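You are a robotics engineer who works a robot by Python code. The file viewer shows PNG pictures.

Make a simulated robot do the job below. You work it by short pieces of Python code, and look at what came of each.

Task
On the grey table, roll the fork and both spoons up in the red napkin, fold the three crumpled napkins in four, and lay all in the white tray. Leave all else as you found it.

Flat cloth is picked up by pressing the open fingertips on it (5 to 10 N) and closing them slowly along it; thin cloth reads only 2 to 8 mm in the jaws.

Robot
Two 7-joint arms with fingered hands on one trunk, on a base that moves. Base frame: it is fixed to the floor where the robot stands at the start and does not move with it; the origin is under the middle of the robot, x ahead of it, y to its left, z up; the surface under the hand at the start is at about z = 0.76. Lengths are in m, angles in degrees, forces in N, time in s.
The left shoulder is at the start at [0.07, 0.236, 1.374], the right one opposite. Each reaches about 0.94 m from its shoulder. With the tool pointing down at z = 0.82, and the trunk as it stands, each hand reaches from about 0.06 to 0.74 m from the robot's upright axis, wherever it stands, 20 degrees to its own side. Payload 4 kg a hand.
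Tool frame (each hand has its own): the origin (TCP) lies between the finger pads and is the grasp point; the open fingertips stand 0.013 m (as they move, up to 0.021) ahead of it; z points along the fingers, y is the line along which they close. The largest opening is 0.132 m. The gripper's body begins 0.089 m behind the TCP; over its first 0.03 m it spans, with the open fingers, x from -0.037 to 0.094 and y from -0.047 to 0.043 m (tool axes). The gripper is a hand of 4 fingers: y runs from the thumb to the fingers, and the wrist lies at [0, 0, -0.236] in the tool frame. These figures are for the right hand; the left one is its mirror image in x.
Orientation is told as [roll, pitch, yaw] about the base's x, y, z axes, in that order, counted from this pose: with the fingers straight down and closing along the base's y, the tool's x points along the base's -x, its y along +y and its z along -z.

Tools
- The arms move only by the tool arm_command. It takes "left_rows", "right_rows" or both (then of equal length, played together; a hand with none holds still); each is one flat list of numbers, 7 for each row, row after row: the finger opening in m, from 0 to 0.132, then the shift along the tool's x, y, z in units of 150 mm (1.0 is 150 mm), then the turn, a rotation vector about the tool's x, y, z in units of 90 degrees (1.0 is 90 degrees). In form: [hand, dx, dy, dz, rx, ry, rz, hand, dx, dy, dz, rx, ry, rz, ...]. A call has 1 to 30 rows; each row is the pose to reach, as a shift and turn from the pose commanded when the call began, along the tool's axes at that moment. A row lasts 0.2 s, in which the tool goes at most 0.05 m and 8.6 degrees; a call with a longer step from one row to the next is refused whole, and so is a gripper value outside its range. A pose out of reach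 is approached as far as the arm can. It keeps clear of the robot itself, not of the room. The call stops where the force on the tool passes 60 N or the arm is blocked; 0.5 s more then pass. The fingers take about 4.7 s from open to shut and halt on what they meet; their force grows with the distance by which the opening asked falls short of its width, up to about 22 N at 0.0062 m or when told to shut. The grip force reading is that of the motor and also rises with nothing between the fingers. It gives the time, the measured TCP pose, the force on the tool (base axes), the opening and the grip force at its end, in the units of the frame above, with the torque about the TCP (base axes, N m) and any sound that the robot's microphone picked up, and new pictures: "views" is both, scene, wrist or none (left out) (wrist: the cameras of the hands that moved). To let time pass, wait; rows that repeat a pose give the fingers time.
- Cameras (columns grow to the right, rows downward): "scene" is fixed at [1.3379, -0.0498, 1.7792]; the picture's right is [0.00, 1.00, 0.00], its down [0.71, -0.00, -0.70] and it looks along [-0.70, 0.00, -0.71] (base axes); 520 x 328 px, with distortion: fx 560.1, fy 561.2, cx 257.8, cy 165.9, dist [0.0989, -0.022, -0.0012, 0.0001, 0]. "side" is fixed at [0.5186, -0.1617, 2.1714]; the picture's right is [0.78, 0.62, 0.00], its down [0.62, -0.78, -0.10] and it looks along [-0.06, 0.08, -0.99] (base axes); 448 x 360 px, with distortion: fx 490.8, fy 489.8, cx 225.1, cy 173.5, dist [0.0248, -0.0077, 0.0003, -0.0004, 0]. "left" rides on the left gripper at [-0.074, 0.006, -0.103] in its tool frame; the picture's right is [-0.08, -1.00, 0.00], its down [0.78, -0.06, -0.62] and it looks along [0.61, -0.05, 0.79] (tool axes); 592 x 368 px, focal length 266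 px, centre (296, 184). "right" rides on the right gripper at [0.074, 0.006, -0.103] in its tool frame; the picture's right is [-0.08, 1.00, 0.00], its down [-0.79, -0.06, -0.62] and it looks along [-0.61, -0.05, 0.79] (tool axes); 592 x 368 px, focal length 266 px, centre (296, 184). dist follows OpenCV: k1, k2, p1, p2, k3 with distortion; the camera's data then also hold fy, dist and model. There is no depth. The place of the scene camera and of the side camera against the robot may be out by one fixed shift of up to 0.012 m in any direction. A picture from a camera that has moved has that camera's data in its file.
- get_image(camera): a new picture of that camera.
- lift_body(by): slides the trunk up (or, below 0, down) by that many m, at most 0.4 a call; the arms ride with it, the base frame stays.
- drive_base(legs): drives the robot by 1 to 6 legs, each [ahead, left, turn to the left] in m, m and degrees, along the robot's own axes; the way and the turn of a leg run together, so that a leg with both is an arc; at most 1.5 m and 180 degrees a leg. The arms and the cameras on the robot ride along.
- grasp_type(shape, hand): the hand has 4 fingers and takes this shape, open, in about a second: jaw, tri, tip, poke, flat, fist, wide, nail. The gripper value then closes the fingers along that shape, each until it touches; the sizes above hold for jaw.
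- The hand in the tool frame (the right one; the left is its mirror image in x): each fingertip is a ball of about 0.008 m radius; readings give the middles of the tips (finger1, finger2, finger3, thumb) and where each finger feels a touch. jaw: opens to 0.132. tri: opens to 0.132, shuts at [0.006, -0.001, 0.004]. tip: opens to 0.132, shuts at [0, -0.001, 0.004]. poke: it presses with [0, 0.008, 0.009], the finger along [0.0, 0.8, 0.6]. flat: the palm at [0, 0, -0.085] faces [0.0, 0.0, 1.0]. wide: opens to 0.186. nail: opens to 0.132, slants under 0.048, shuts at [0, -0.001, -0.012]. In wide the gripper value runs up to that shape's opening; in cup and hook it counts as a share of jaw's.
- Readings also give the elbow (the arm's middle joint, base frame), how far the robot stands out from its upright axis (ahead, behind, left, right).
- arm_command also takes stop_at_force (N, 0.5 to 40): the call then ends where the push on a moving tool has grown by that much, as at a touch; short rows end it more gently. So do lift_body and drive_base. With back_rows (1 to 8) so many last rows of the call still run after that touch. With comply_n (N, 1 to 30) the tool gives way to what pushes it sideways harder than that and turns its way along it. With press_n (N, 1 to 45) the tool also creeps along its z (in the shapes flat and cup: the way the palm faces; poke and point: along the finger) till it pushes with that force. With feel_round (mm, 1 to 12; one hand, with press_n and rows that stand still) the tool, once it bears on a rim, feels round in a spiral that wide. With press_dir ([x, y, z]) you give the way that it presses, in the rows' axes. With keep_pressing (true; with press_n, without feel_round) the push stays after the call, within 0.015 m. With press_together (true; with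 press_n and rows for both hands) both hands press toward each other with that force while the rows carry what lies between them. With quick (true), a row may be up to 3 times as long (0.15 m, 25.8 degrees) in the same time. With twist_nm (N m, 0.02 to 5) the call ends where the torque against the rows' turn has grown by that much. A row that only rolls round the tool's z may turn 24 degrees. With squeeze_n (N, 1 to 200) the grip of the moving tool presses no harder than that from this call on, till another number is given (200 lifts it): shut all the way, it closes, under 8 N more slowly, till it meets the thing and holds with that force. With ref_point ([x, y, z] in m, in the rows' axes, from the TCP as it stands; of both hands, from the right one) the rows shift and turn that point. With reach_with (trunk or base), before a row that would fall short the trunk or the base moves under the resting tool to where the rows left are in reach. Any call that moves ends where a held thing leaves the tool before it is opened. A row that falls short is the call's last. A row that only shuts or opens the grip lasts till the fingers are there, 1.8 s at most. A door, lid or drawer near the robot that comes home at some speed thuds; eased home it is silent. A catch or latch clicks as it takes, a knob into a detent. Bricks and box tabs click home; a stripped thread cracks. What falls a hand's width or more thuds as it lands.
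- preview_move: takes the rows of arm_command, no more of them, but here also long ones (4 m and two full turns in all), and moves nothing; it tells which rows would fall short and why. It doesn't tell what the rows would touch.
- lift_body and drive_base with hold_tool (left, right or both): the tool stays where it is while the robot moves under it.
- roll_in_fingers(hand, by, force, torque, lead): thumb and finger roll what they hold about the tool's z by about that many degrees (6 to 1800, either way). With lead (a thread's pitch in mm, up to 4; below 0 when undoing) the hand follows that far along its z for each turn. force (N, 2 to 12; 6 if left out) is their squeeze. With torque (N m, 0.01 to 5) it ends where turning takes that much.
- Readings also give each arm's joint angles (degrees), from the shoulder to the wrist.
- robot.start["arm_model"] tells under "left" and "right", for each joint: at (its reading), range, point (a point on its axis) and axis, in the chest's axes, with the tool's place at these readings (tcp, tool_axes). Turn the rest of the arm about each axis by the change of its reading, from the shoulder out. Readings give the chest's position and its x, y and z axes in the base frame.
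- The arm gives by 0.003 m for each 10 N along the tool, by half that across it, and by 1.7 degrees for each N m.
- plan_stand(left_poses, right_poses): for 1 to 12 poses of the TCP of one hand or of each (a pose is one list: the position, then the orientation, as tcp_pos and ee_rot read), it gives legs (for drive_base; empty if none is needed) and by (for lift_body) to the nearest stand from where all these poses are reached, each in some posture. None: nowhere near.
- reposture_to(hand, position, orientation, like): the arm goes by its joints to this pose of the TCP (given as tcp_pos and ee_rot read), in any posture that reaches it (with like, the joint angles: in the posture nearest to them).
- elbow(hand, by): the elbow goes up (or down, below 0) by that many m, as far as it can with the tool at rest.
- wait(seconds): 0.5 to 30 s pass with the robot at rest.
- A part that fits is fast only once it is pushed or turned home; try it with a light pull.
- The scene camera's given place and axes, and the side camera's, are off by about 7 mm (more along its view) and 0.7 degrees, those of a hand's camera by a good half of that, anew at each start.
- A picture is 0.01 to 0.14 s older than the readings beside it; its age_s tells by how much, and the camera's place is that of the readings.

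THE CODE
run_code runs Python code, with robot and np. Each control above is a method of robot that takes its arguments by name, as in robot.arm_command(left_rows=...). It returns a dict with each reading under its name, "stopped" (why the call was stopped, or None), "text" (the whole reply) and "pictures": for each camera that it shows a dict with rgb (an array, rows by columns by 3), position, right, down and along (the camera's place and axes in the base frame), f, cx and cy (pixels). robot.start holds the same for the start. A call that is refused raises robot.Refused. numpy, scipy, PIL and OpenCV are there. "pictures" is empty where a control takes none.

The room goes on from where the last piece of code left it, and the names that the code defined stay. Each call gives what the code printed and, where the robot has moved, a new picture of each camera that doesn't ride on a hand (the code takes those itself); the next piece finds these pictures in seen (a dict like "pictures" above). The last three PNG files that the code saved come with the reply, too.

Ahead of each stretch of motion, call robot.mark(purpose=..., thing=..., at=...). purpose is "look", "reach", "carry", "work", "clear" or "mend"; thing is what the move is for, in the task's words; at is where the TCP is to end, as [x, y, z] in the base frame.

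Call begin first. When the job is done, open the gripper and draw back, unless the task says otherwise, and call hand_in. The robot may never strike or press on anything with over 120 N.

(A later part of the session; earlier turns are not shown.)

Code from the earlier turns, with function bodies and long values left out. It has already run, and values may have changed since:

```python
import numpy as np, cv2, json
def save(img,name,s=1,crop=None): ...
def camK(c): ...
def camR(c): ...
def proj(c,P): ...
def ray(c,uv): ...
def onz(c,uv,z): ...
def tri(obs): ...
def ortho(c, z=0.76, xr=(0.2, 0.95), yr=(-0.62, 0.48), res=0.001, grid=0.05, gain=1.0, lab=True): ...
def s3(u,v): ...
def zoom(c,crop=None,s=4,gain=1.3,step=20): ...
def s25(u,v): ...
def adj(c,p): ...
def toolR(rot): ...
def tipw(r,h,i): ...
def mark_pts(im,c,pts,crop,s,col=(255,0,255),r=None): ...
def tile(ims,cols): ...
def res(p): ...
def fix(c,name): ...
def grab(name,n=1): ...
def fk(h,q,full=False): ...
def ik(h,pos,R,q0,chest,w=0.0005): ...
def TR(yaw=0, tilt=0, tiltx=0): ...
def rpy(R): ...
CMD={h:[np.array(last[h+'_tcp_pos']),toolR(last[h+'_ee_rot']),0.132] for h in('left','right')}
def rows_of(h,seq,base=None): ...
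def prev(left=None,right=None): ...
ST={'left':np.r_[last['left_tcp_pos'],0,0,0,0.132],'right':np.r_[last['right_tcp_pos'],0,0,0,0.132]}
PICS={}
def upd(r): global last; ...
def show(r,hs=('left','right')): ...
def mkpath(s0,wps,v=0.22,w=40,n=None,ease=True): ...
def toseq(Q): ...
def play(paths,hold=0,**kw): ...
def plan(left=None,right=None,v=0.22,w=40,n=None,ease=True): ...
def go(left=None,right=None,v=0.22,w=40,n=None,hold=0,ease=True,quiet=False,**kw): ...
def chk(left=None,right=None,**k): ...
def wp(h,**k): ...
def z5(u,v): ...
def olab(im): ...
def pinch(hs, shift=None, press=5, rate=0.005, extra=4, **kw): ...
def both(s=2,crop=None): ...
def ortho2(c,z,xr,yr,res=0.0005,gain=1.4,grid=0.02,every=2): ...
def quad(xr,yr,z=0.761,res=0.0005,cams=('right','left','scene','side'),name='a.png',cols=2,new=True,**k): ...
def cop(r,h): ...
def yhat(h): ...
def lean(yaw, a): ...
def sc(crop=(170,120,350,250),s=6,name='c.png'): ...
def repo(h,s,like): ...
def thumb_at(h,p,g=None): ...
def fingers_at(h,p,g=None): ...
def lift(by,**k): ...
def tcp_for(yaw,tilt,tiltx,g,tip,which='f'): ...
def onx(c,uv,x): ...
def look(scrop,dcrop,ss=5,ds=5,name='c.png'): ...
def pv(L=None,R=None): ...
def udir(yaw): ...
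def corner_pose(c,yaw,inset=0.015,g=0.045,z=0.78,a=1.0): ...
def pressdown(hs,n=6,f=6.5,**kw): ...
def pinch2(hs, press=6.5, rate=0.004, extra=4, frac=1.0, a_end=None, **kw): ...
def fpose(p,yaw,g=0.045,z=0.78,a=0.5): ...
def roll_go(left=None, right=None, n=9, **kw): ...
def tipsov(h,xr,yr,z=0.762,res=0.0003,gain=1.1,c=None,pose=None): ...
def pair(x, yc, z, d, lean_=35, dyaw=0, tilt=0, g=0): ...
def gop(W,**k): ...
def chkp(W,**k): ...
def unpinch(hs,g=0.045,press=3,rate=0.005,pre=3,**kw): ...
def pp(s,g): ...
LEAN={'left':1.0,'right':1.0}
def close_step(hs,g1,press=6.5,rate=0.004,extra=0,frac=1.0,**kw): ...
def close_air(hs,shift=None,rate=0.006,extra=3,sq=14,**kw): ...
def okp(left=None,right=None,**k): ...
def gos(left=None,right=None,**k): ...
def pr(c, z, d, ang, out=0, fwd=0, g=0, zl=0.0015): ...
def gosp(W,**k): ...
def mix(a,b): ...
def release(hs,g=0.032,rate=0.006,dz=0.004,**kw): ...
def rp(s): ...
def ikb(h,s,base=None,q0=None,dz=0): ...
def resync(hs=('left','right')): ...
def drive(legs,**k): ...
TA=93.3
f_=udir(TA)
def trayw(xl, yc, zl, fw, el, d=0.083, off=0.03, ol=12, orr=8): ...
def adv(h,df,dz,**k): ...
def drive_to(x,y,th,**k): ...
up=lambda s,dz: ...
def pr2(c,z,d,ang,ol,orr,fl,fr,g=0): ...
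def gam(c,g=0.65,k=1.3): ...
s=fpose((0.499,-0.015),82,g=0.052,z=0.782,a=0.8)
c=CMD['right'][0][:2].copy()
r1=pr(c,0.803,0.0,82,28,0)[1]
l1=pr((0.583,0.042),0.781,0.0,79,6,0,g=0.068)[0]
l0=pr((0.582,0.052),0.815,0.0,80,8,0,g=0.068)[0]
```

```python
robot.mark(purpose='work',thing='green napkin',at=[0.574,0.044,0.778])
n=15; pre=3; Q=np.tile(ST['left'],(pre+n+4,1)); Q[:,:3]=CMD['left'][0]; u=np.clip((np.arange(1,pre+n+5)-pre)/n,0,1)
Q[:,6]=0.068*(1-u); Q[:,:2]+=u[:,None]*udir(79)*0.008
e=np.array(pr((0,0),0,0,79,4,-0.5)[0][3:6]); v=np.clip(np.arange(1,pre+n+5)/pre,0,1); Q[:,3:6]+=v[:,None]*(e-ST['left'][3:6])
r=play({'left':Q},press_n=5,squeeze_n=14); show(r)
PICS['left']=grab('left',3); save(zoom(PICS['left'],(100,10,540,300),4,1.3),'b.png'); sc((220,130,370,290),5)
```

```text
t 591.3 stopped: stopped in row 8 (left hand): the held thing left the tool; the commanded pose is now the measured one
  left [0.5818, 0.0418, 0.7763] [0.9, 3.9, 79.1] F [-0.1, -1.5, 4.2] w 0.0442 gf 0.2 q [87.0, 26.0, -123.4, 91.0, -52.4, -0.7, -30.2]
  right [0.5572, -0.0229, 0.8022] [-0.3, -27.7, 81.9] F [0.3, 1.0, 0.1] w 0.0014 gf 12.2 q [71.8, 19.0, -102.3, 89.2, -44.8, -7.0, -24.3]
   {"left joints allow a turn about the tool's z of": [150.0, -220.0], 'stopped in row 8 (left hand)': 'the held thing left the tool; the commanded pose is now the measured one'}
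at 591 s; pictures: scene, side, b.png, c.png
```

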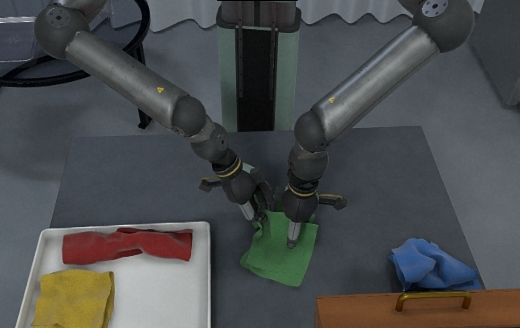

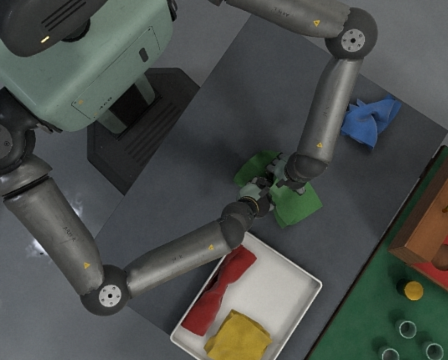

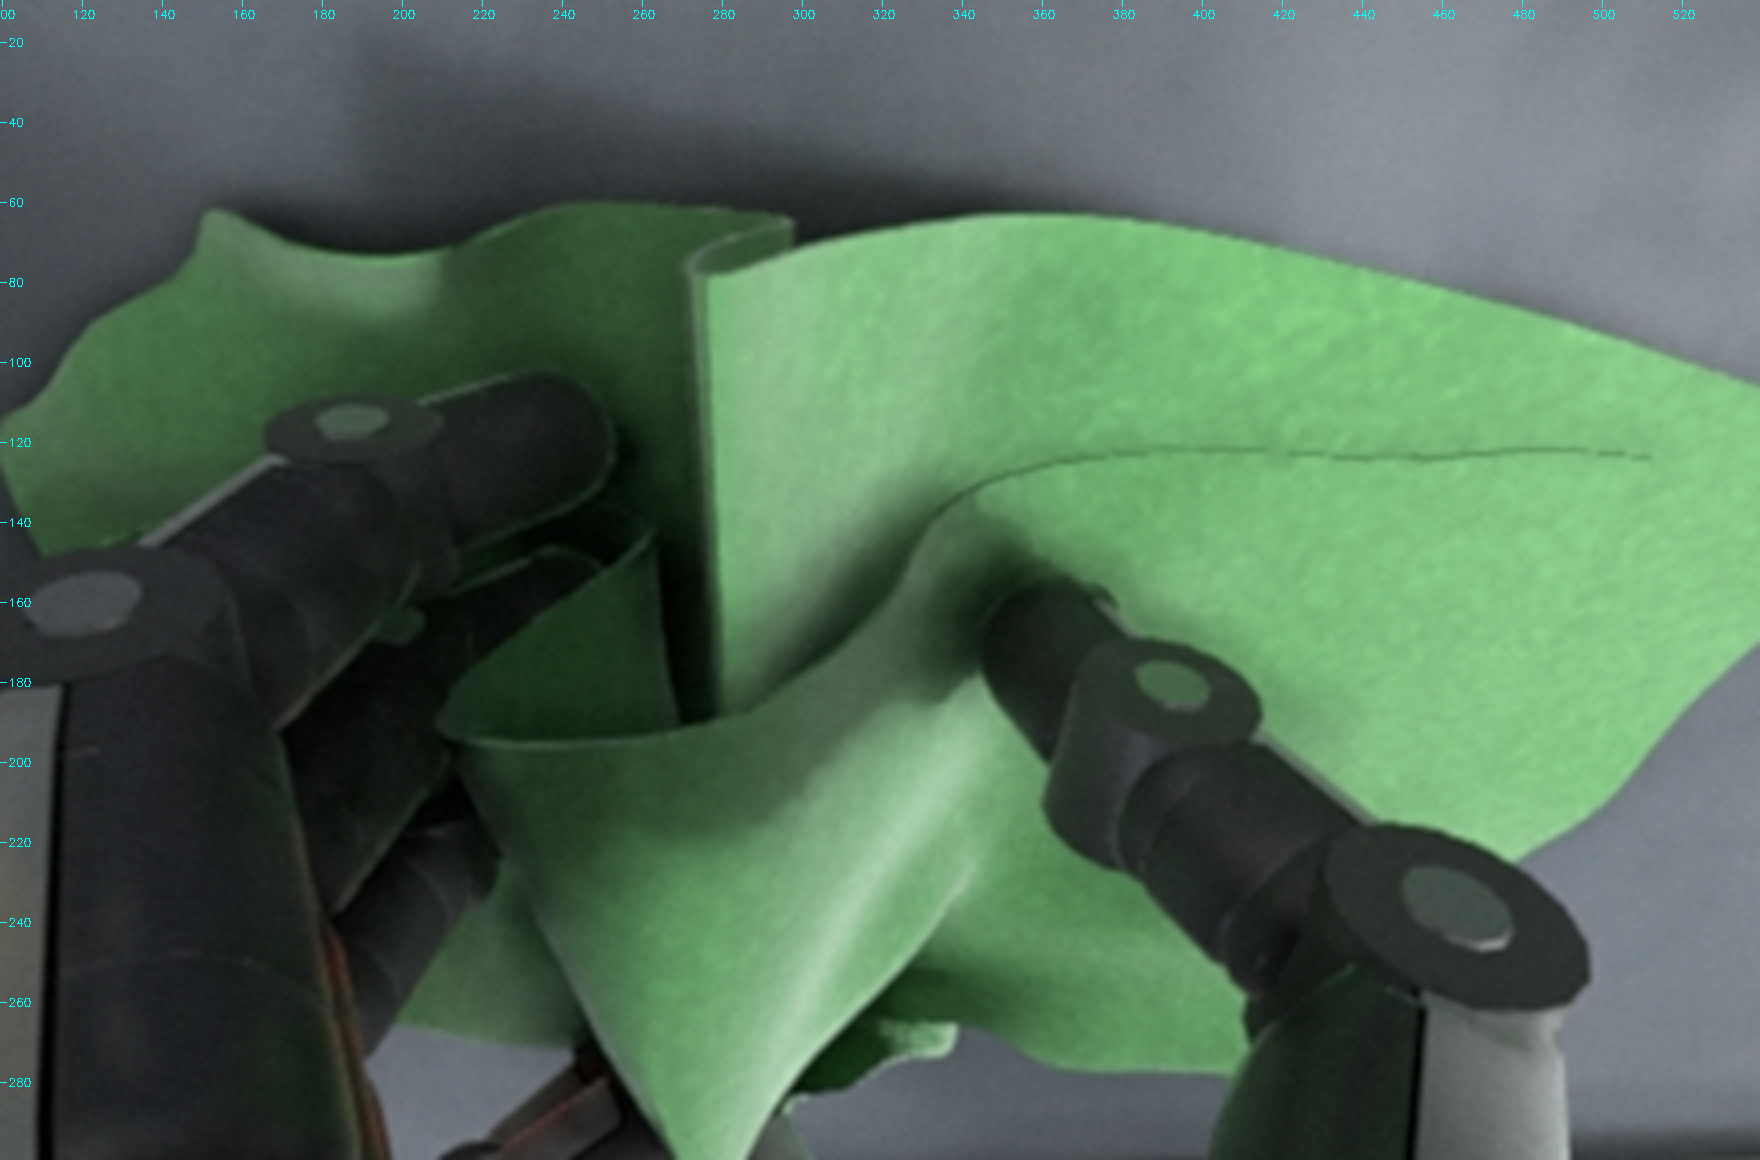

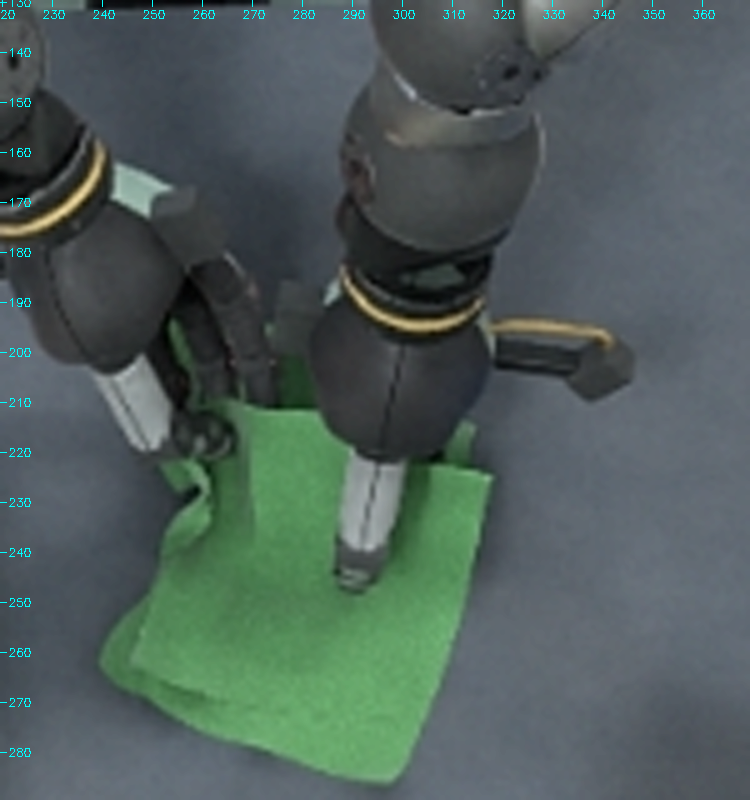

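```python
resync(['left']); ST['left'][6]=0.044
n=11; pre=2; Q=np.tile(ST['left'],(pre+n+4,1)); Q[:,:3]=CMD['left'][0]; u=np.clip((np.arange(1,pre+n+5)-pre)/n,0,1)
Q[:,6]=0.044*(1-u); Q[:,:2]+=u[:,None]*udir(79)*0.016
e=np.array(pr((0,0),0,0,79,4,-4.5)[0][3:6]); v=np.clip(np.arange(1,pre+n+5)/pre,0,1); Q[:,3:6]+=v[:,None]*(e-ST['left'][3:6])
r=play({'left':Q},press_n=6,squeeze_n=14); show(r)
PICS['left']=grab('left',3); save(zoom(PICS['left'],(100,10,540,300),4,1.3),'b.png'); sc((220,130,370,290),5)
```

```text
t 595.0 stopped: None
  left [0.5659, 0.0442, 0.7738] [4.3, 4.0, 79.4] F [0.8, -2.1, 6.9] w 0.0091 gf 14.5 q [86.4, 25.8, -123.1, 90.6, -53.9, 1.9, -30.1]
  right [0.557, -0.0229, 0.8022] [-0.3, -27.7, 81.9] F [0.0, 1.2, 0.0] w 0.0014 gf 11.5 q [71.8, 19.0, -102.3, 89.1, -44.8, -7.0, -24.3]
   {'left_mean force': [0.8, -1.92, 6.56], 'right_mean force': [0.09, 1.15, -0.07], "left joints allow a turn about the tool's z of": [150.0, -220.0]}
at 595 s; pictures: scene, side, b.png, c.png
```

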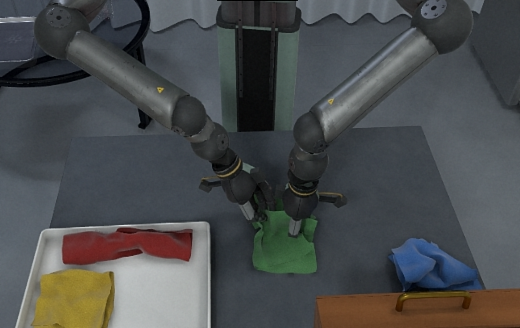

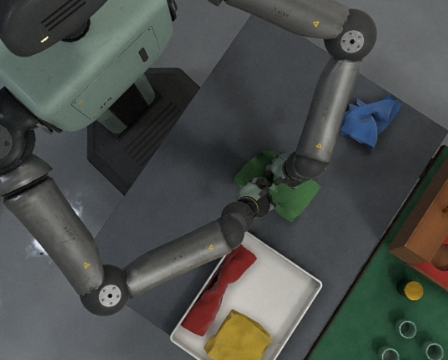

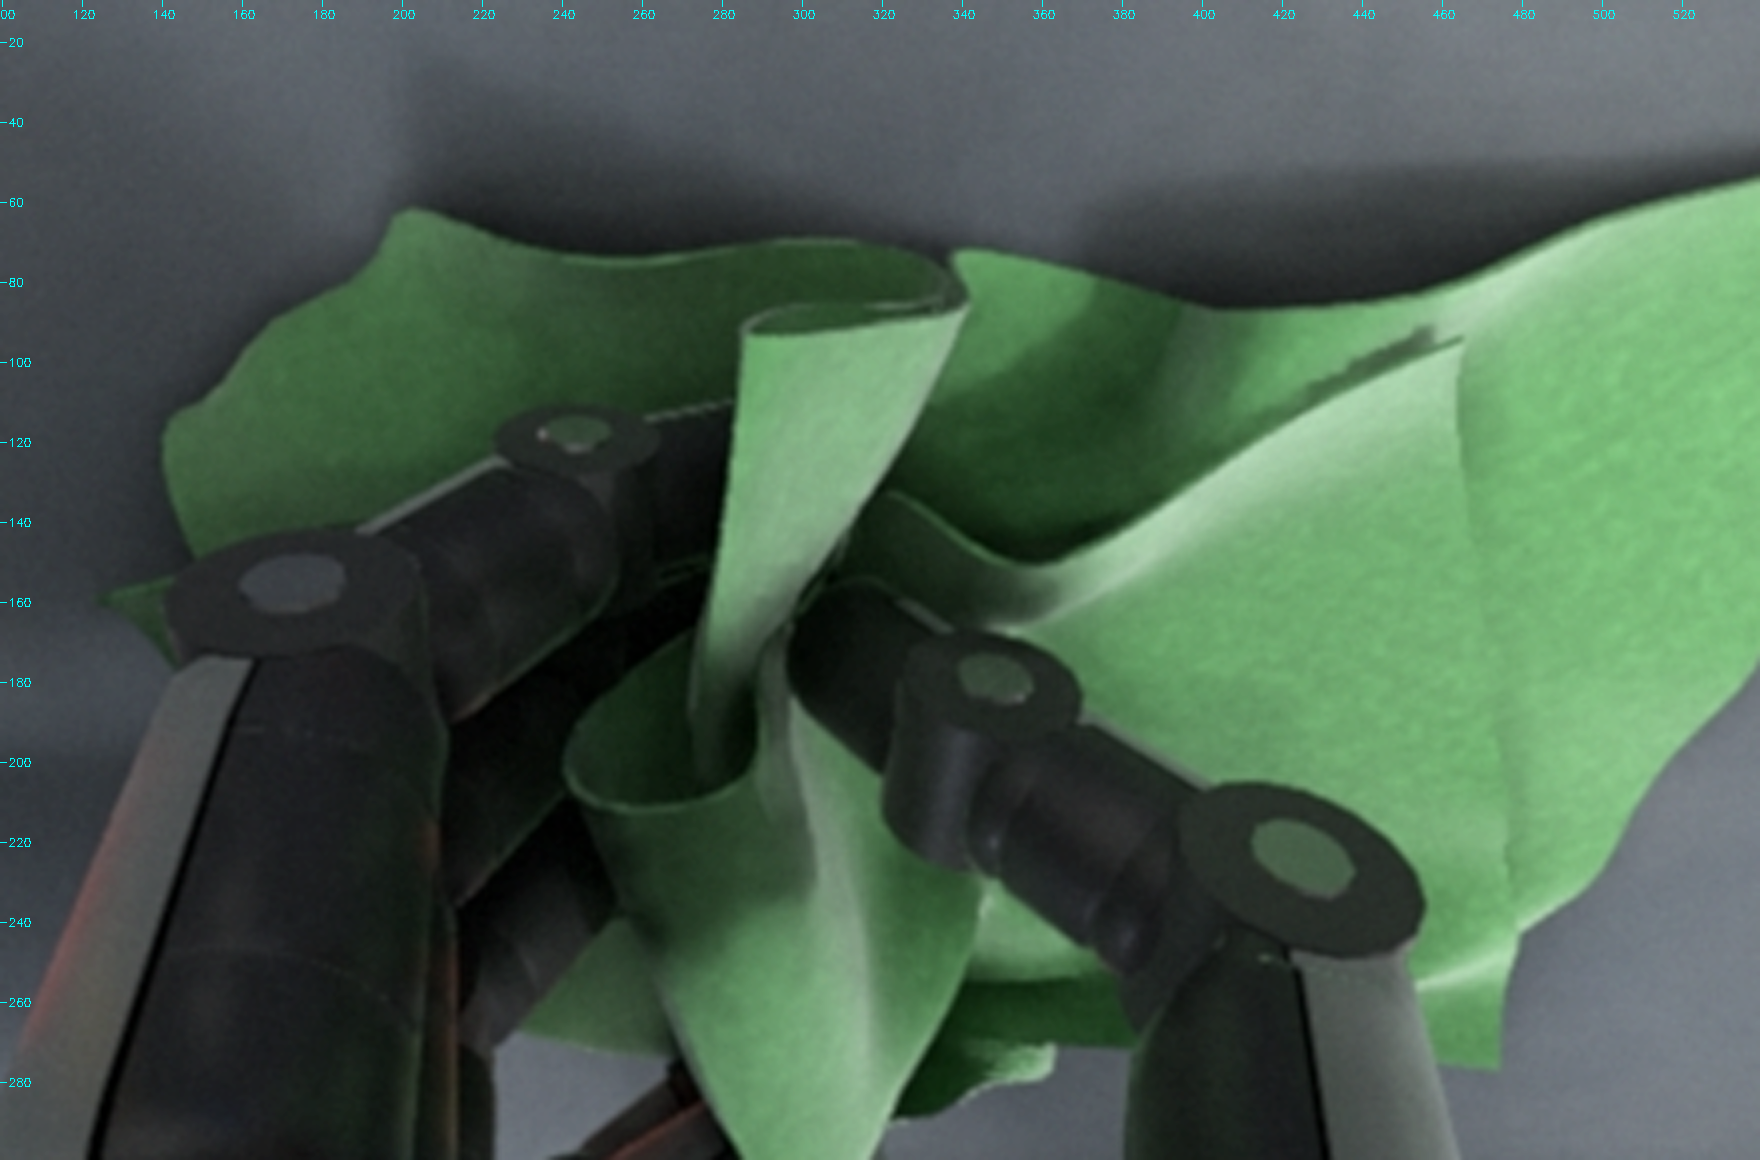

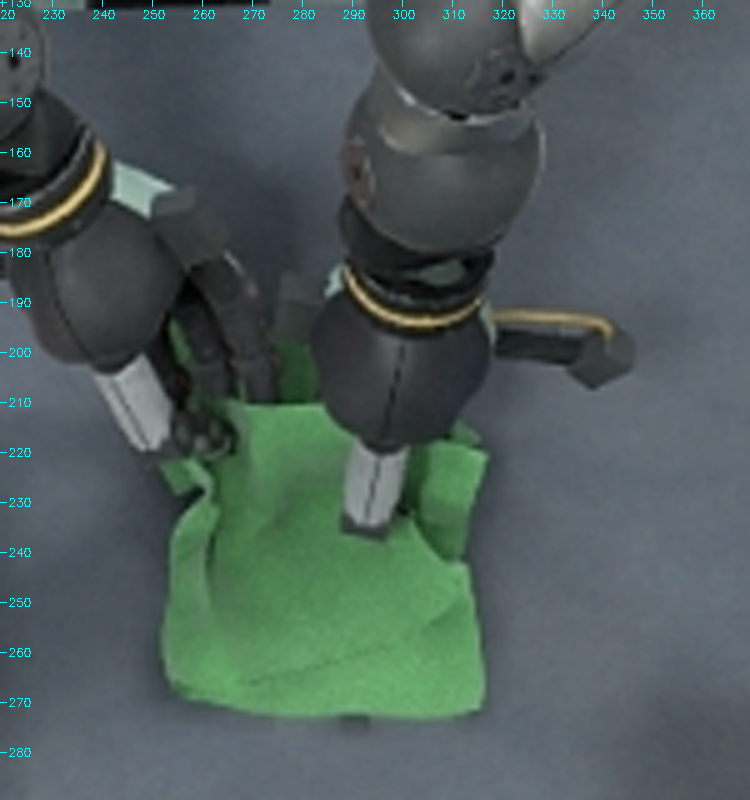

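```python
def gw(c,zr,d,ang,fw,ol,orr,dz,df=0):
    L=pr(np.array(c)+udir(ang)*df,zr+dz,d,ang,ol,fw)[0]; R=pr(c,zr,d,ang,orr,fw)[1]; return [L,R]
robot.mark(purpose='work',thing='green napkin',at=[0.575,-0.02,0.935])
W=[gw((0.562,0.010),0.835,0.068,82,-2,7,26,-0.028),gw((0.575,-0.02),0.935,0.07,86,0,14,22,-0.026)]
r=gosp(W,v=0.12)
PICS['right']=grab('right',2); PICS['left']=grab('left',2); both(2)
look((200,130,340,260),(200,130,320,240),6,6)
```

```text
t 597.2 stopped: None
  left [0.577, 0.0156, 0.9088] [0.2, 14.2, 85.8] F [-0.4, -1.8, 0.4] w 0.003 gf 14.3 q [96.9, 37.0, -113.9, 105.7, -56.2, 5.0, -20.1]
  right [0.5732, -0.0547, 0.9349] [0.0, -22.1, 85.9] F [0.0, 1.0, -0.1] w 0.0014 gf 12.0 q [85.9, 21.2, -95.8, 95.9, -62.0, 1.9, -17.8]
   {"left joints allow a turn about the tool's z of": [160.0, -200.0], "right joints allow a turn about the tool's z of": [200.0, -180.0]}
at 598 s; pictures: scene, side, a.png, c.png
```

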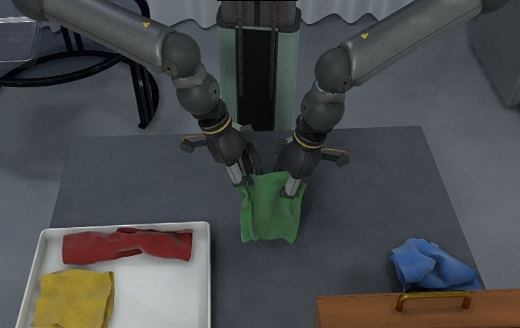

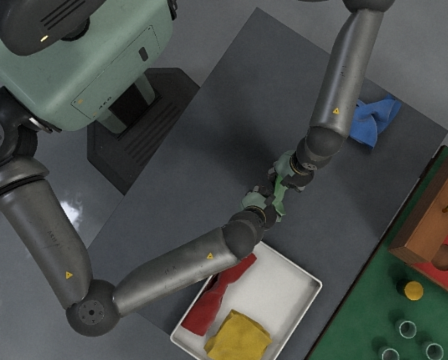

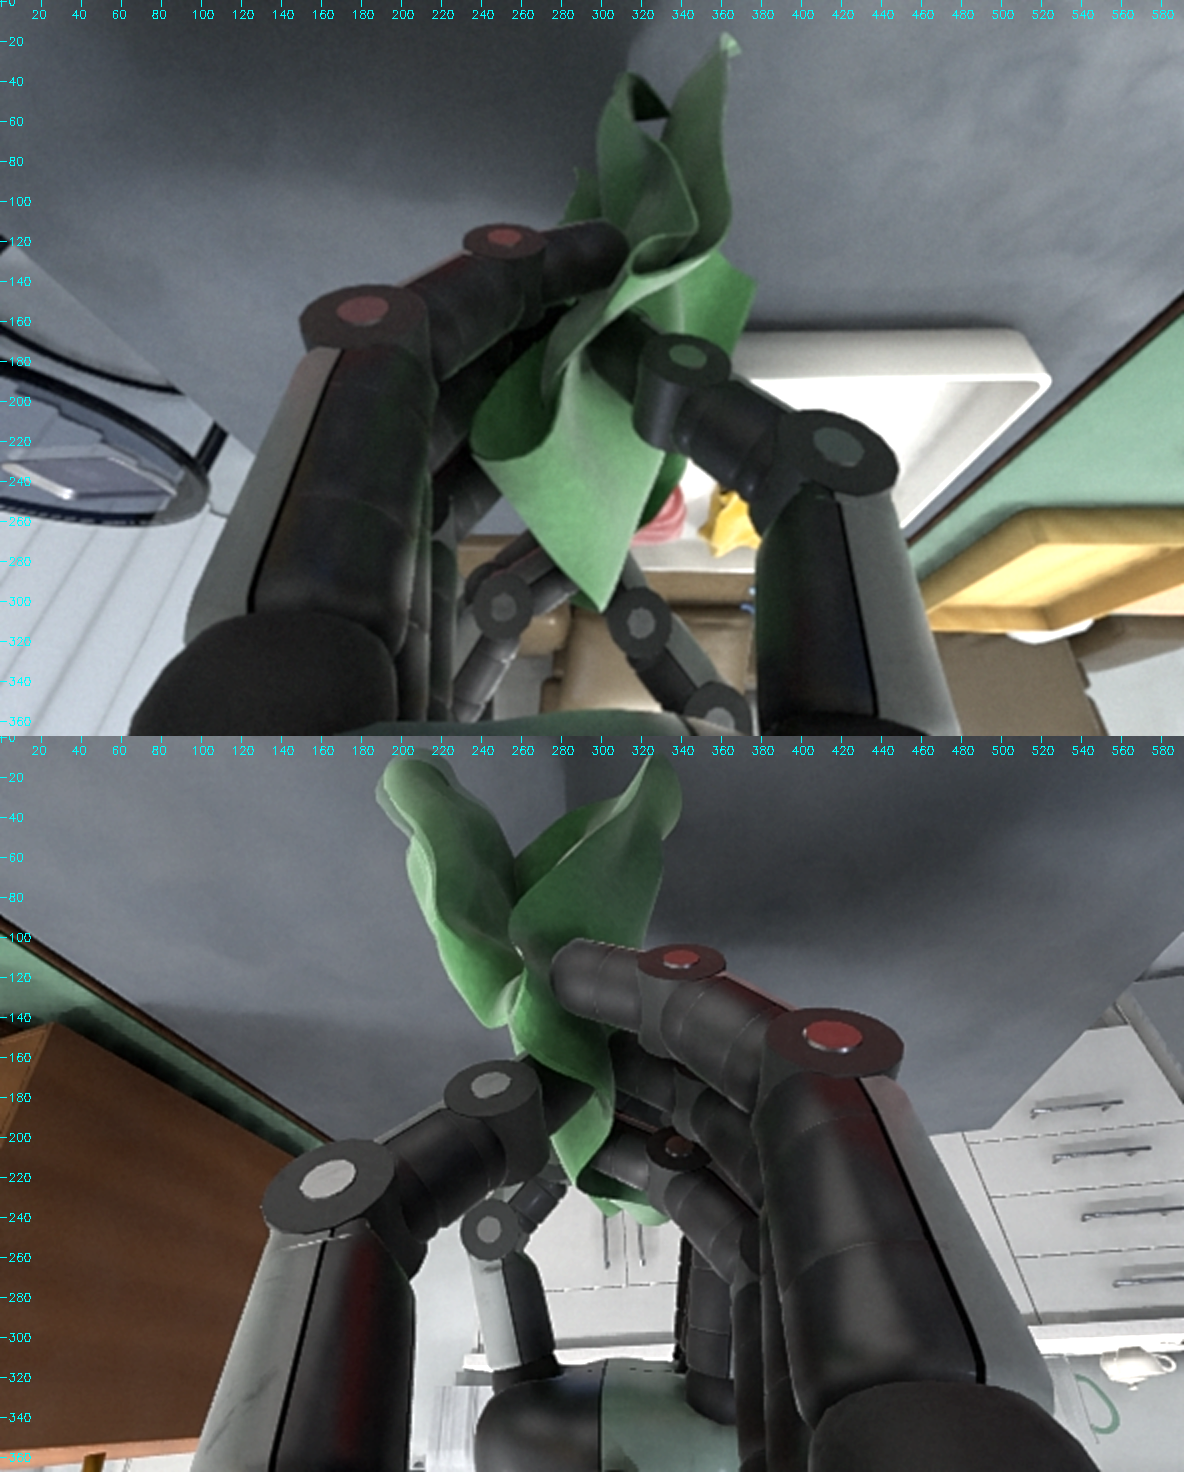

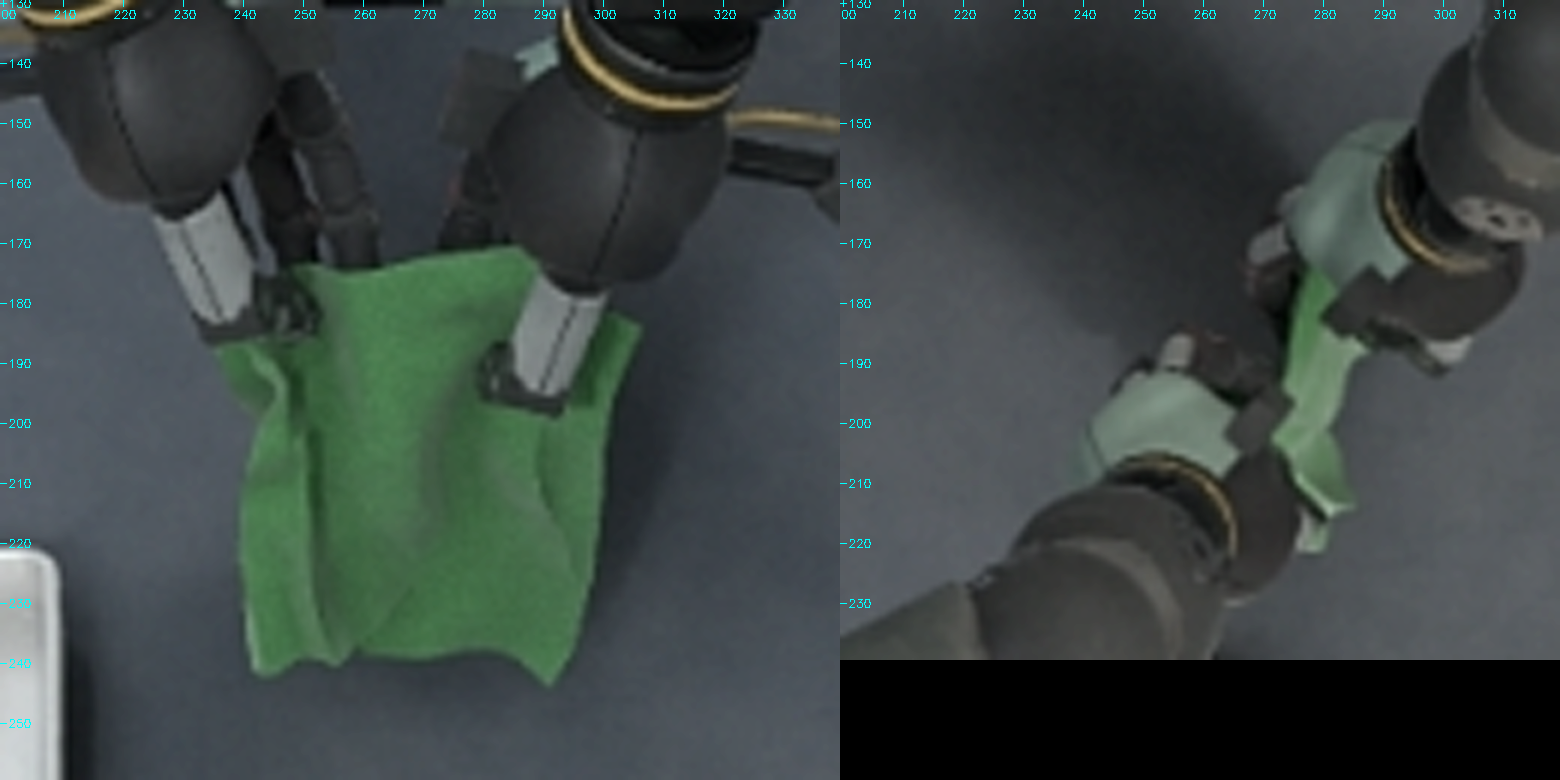

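```python
L=PICS['left']=grab('left',6); R=PICS['right']; S=PICS['scene']; D=PICS['side']
save(zoom(gam(L),(260,5,400,185),6,1,10),'a.png')
for o in [[(L,(366,20)),(S,(291,243))],[(L,(376,145)),(S,(297,223))],[(L,(363,18)),(S,(297,223))],[(R,(205,10)),(S,(243,241))]]:
    p,e=tri(o); print(p.round(3),np.round(e,4))
for px in [(333,58),(315,38),(288,84),(376,145)]: print(px,[onz(L,px,z)[0].round(3).tolist() for z in (0.79,0.81,0.83,0.85)])
quad((0.54,0.90),(-0.52,-0.10),z=0.796,res=0.0007,cams=('scene','side'),name='b.png',new=False)
```

```text
[0.621 0.036 0.788] [0.0016 0.0016]
[0.627 0.03  0.885] [0.0166 0.0166]
[0.608 0.05  0.837] [0.0061 0.0061]
[ 0.63  -0.07   0.805] [0.0016 0.0016]
(333, 58) [[0.602, 0.012, 0.79], [0.6, 0.022, 0.81], [0.597, 0.032, 0.83], [0.595, 0.042, 0.85]]
(315, 38) [[0.588, 0.026, 0.79], [0.587, 0.035, 0.81], [0.586, 0.043, 0.83], [0.585, 0.052, 0.85]]
(288, 84) [[0.567, -0.011, 0.79], [0.568, 0.002, 0.81], [0.57, 0.014, 0.83], [0.571, 0.026, 0.85]]
(376, 145) [[0.656, -0.078, 0.79], [0.648, -0.059, 0.81], [0.64, -0.04, 0.83], [0.633, -0.021, 0.85]]
at 598 s; pictures: a.png, b.png
```

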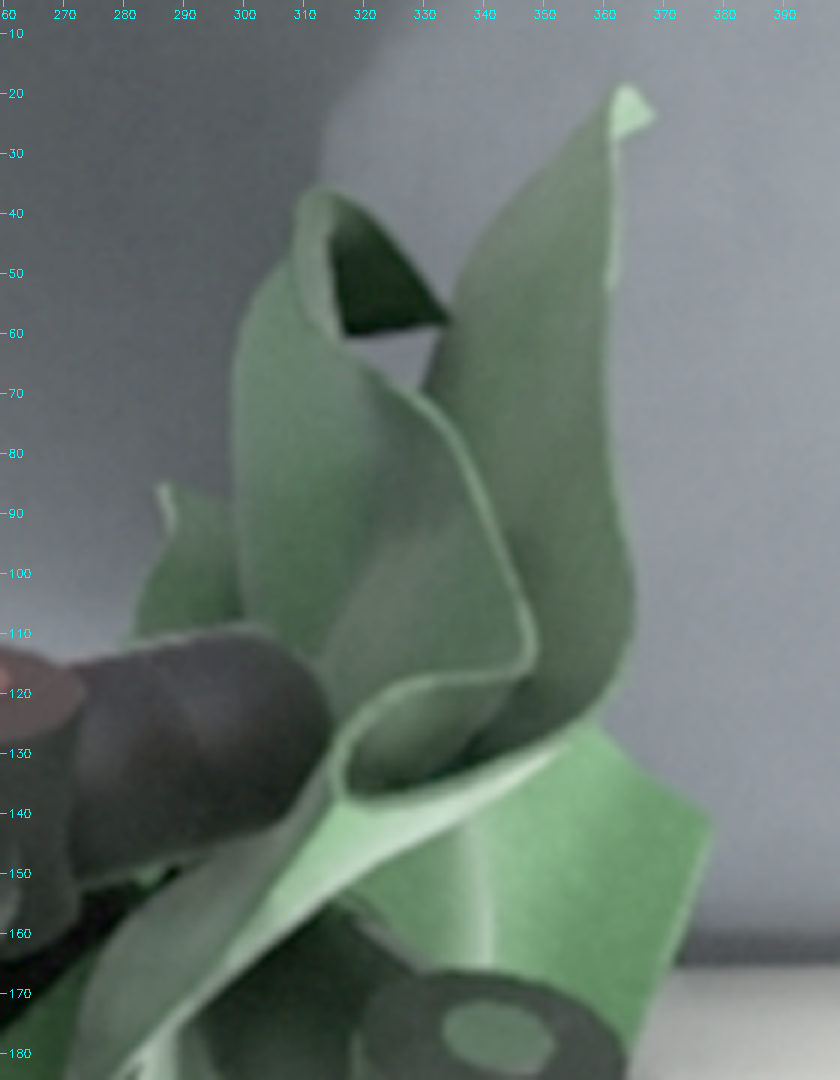

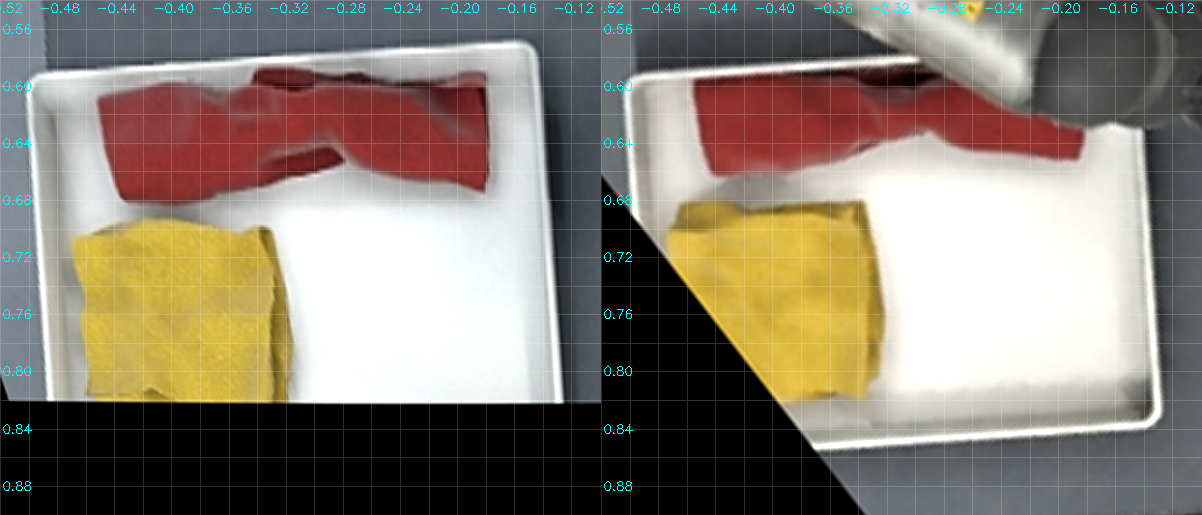

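```python
print(TA)
def trayr(xr,yc,zr,fw,el,d=0.07,off=0.025,ol=14,orr=18):
    c=np.array([xr-0.002,yc+(xr-0.76)*0.0577])
    R=pr(c,zr,d,TA,orr,fw)[1]; L=pr(c-f_*off*np.cos(np.radians(el)),zr-off*np.sin(np.radians(el)),d,TA,ol,fw)[0]
    return [L,R]
yc=-0.249
WT=[gw((0.60,-0.10),0.965,0.07,89,6,14,22,-0.026),trayr(0.69,-0.21,0.97,16,90,orr=22),trayr(0.775,yc,0.955,28,90,orr=20),trayr(0.815,yc,0.915,36,90),trayr(0.81,yc,0.885,36,80),trayr(0.768,yc,0.848,32,58),trayr(0.724,yc,0.81,27,25),trayr(0.697,yc,0.794,24,8,ol=10,orr=14)]
for w in WT: print(ikb('left',w[0]),ikb('right',w[1]))
print(okp([w[0] for w in WT],[w[1] for w in WT],v=0.14))
```

```text
93.3
(array([  98.,   26., -110.,  102.,  -58.,    0.,   -9.]), np.float64(0.0), np.float64(0.0), array([0.49, 0.27, 1.33])) (array([ 89.,  32., -96.,  99., -62.,   4., -28.]), np.float64(0.0), np.float64(0.0), array([ 0.4 , -0.48,  1.29]))
(array([  96.,    4., -110.,   76.,  -57.,   -3.,   -7.]), np.float64(0.0), np.float64(0.0), array([0.5 , 0.14, 1.32])) (array([  92.,   39., -100.,   86.,  -55.,   10.,  -50.]), np.float64(0.0), np.float64(0.0), array([ 0.37, -0.51,  1.3 ]))
(array([  92.,   -7., -116.,   56.,  -50.,   -7.,  -14.]), np.float64(0.0001), np.float64(0.0), array([0.49, 0.08, 1.29])) (array([  90.,   36., -105.,   74.,  -43.,    6.,  -57.]), np.float64(0.0), np.float64(0.0), array([ 0.39, -0.5 ,  1.29]))
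(array([  86.,  -11., -120.,   45.,  -42.,  -13.,  -19.]), np.float64(0.0001), np.float64(0.0), array([0.48, 0.06, 1.25])) (array([  86.,   32., -109.,   69.,  -30.,    0.,  -59.]), np.float64(0.0), np.float64(0.0), array([ 0.4 , -0.48,  1.26]))
(array([  82.,  -12., -122.,   41.,  -40.,  -13.,  -21.]), np.float64(0.0001), np.float64(0.0), array([0.47, 0.05, 1.23])) (array([  83.,   31., -110.,   67.,  -27.,   -0.,  -60.]), np.float64(0.0), np.float64(0.0), array([ 0.4 , -0.47,  1.24]))
(array([  80.,  -11., -121.,   44.,  -40.,  -13.,  -20.]), np.float64(0.0001), np.float64(0.0), array([0.47, 0.05, 1.22])) (array([  81.,   34., -110.,   72.,  -28.,   -1.,  -60.]), np.float64(0.0), np.float64(0.0), array([ 0.39, -0.49,  1.23]))
(array([  78.,  -10., -120.,   47.,  -41.,  -12.,  -19.]), np.float64(0.0001), np.float64(0.0), array([0.47, 0.06, 1.21])) (array([  78.,   36., -111.,   75.,  -29.,   -1.,  -60.]), np.float64(0.0), np.float64(0.0), array([ 0.38, -0.5 ,  1.22]))
(array([  78.,  -13., -121.,   46.,  -46.,  -10.,  -16.]), np.float64(0.0001), np.float64(0.0), array([0.47, 0.04, 1.21])) (array([  78.,   36., -113.,   79.,  -32.,   -5.,  -58.]), np.float64(0.0), np.float64(0.0), array([ 0.38, -0.5 ,  1.22]))
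True
at 598 s; pictures: scene, side
```

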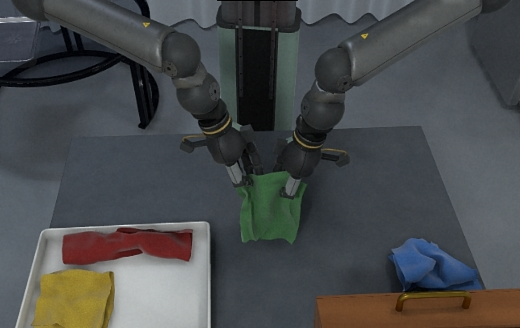

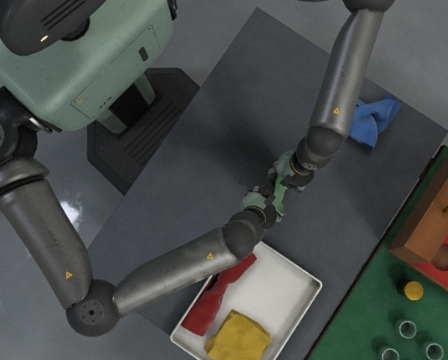

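```python
robot.mark(purpose='carry',thing='green napkin',at=[0.697,-0.284,0.794])
r=gosp(WT[:5],v=0.15)
PICS['right']=grab('right',2); PICS['left']=grab('left',2); both(2)
look((80,200,240,328),(220,230,350,360),6,6)
```

```text
t 602.9 stopped: None
  left [0.8109, -0.2097, 0.862] [-36.1, 11.2, 89.7] F [0.0, -2.4, 0.8] w 0.001 gf 13.6 q [82.9, -10.7, -121.6, 43.8, -39.8, -14.0, -19.8]
  right [0.8102, -0.28, 0.8856] [-36.1, -14.8, 98.1] F [-1.0, 1.8, -0.1] w 0.0014 gf 12.0 q [79.3, 32.6, -101.5, 68.4, -31.9, -3.6, -65.1]
   {"left joints allow a turn about the tool's z of": [170.0, -270.0], "right joints allow a turn about the tool's z of": [360.0, -130.0]}
at 603 s; pictures: scene, side, a.png, c.png
```

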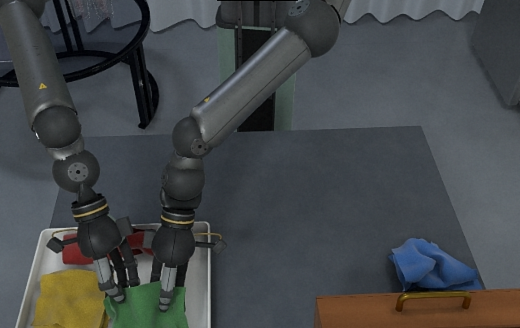

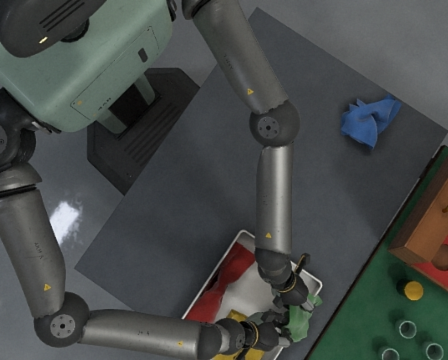

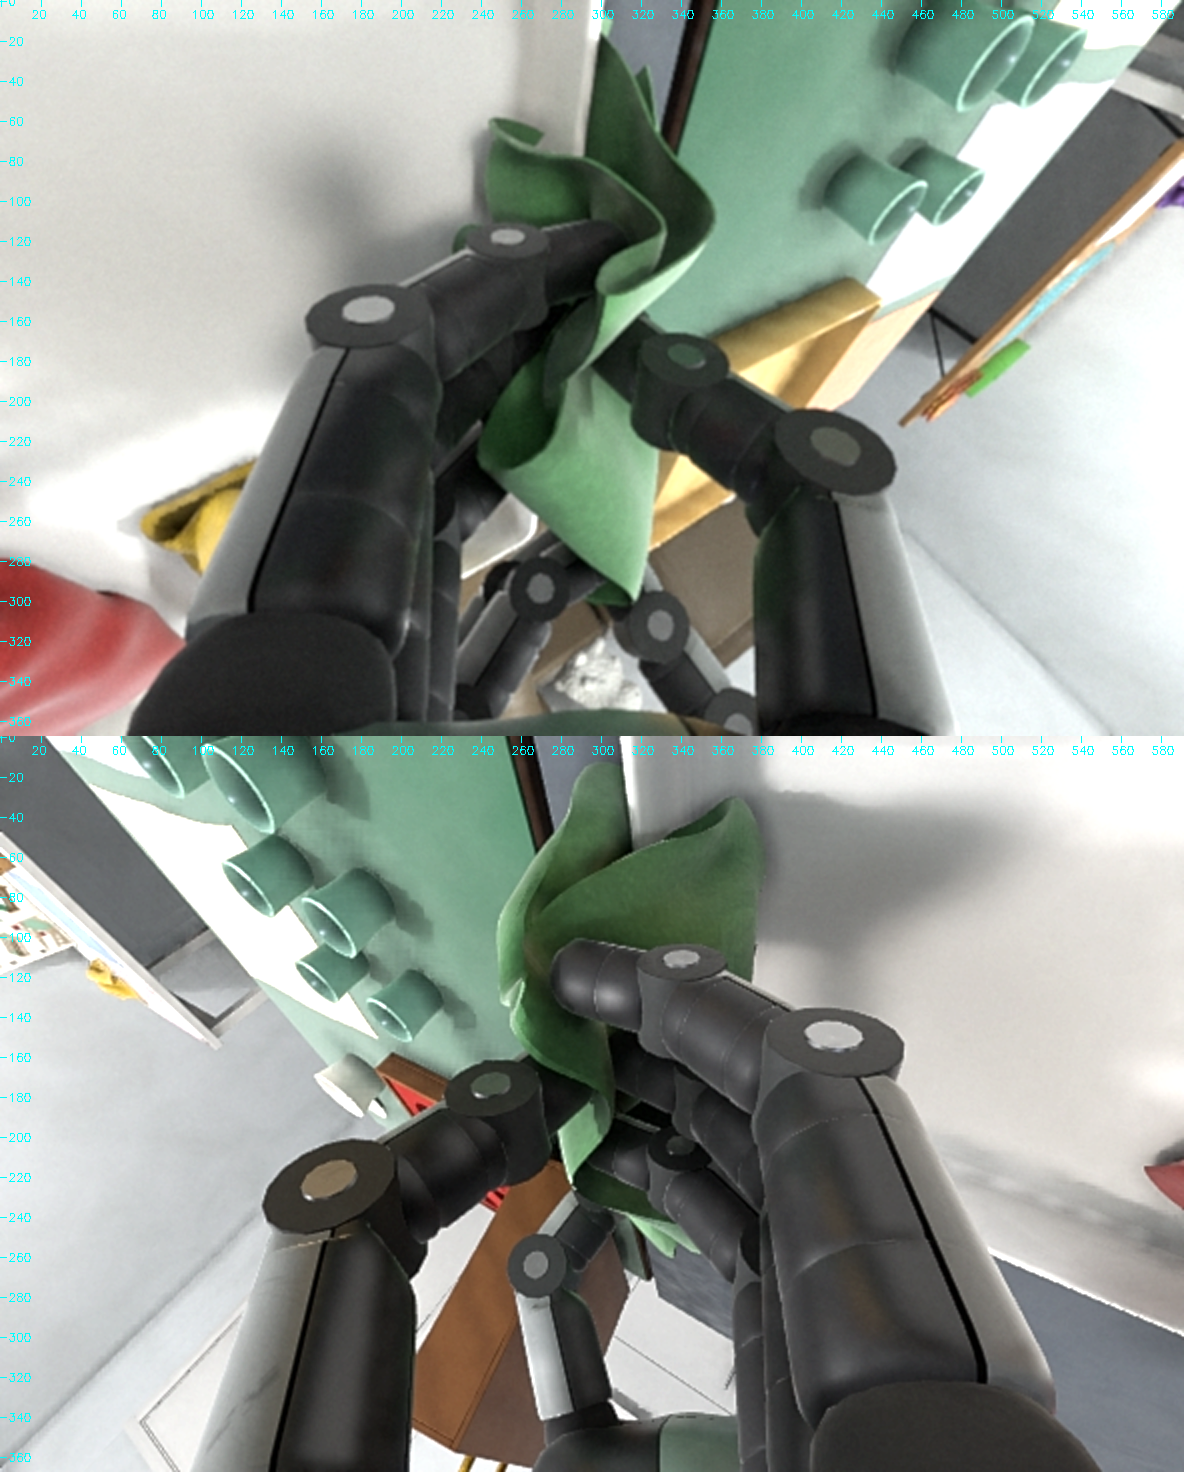

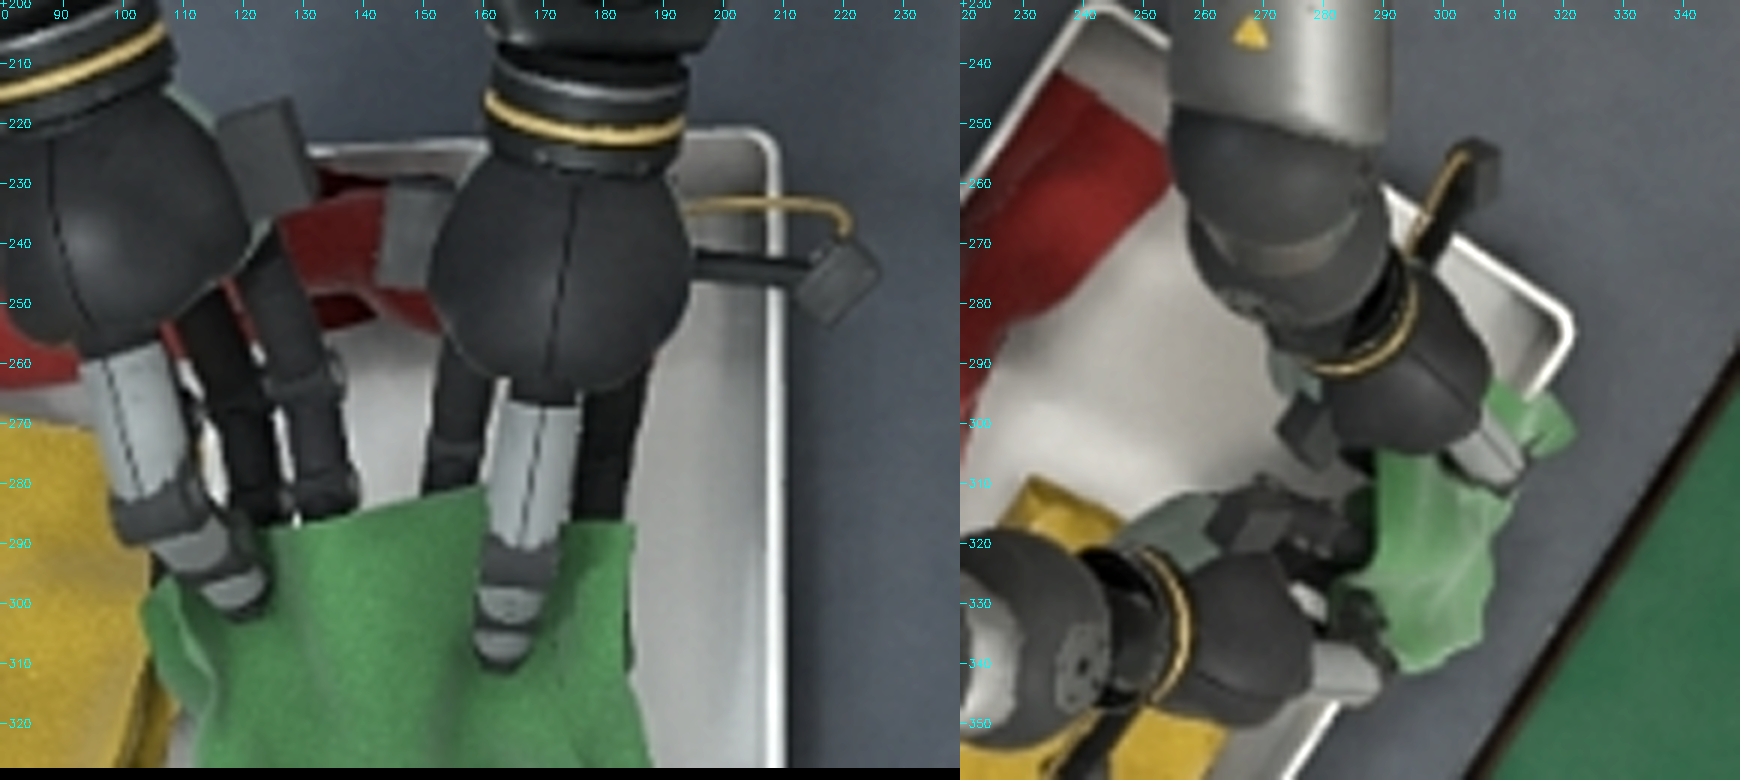

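```python
W=[trayr(0.778,yc,0.869,34,66),trayr(0.742,yc,0.838,31,46),trayr(0.711,yc,0.808,27,22,ol=12,orr=16),trayr(0.692,yc,0.794,24,8,ol=10,orr=14)]
r=gosp(W,v=0.09)
PICS['right']=grab('right',2); PICS['left']=grab('left',2); both(2)
look((80,200,240,328),(220,230,350,360),6,6)
```

```text
t 605.8 stopped: None
  left [0.7118, -0.2165, 0.7909] [-23.9, 9.2, 91.0] F [-0.7, -2.5, 0.2] w 0.001 gf 13.9 q [78.3, -10.4, -118.7, 50.3, -46.3, -13.2, -16.3]
  right [0.6914, -0.2889, 0.7949] [-23.9, -12.7, 96.2] F [-0.1, 1.5, 0.6] w 0.0 gf 11.7 q [75.2, 38.3, -106.4, 80.9, -35.7, -8.7, -61.0]
   {"left joints allow a turn about the tool's z of": [180.0, -280.0], "right joints allow a turn about the tool's z of": [340.0, -130.0]}
at 606 s; pictures: scene, side, a.png, c.png
```

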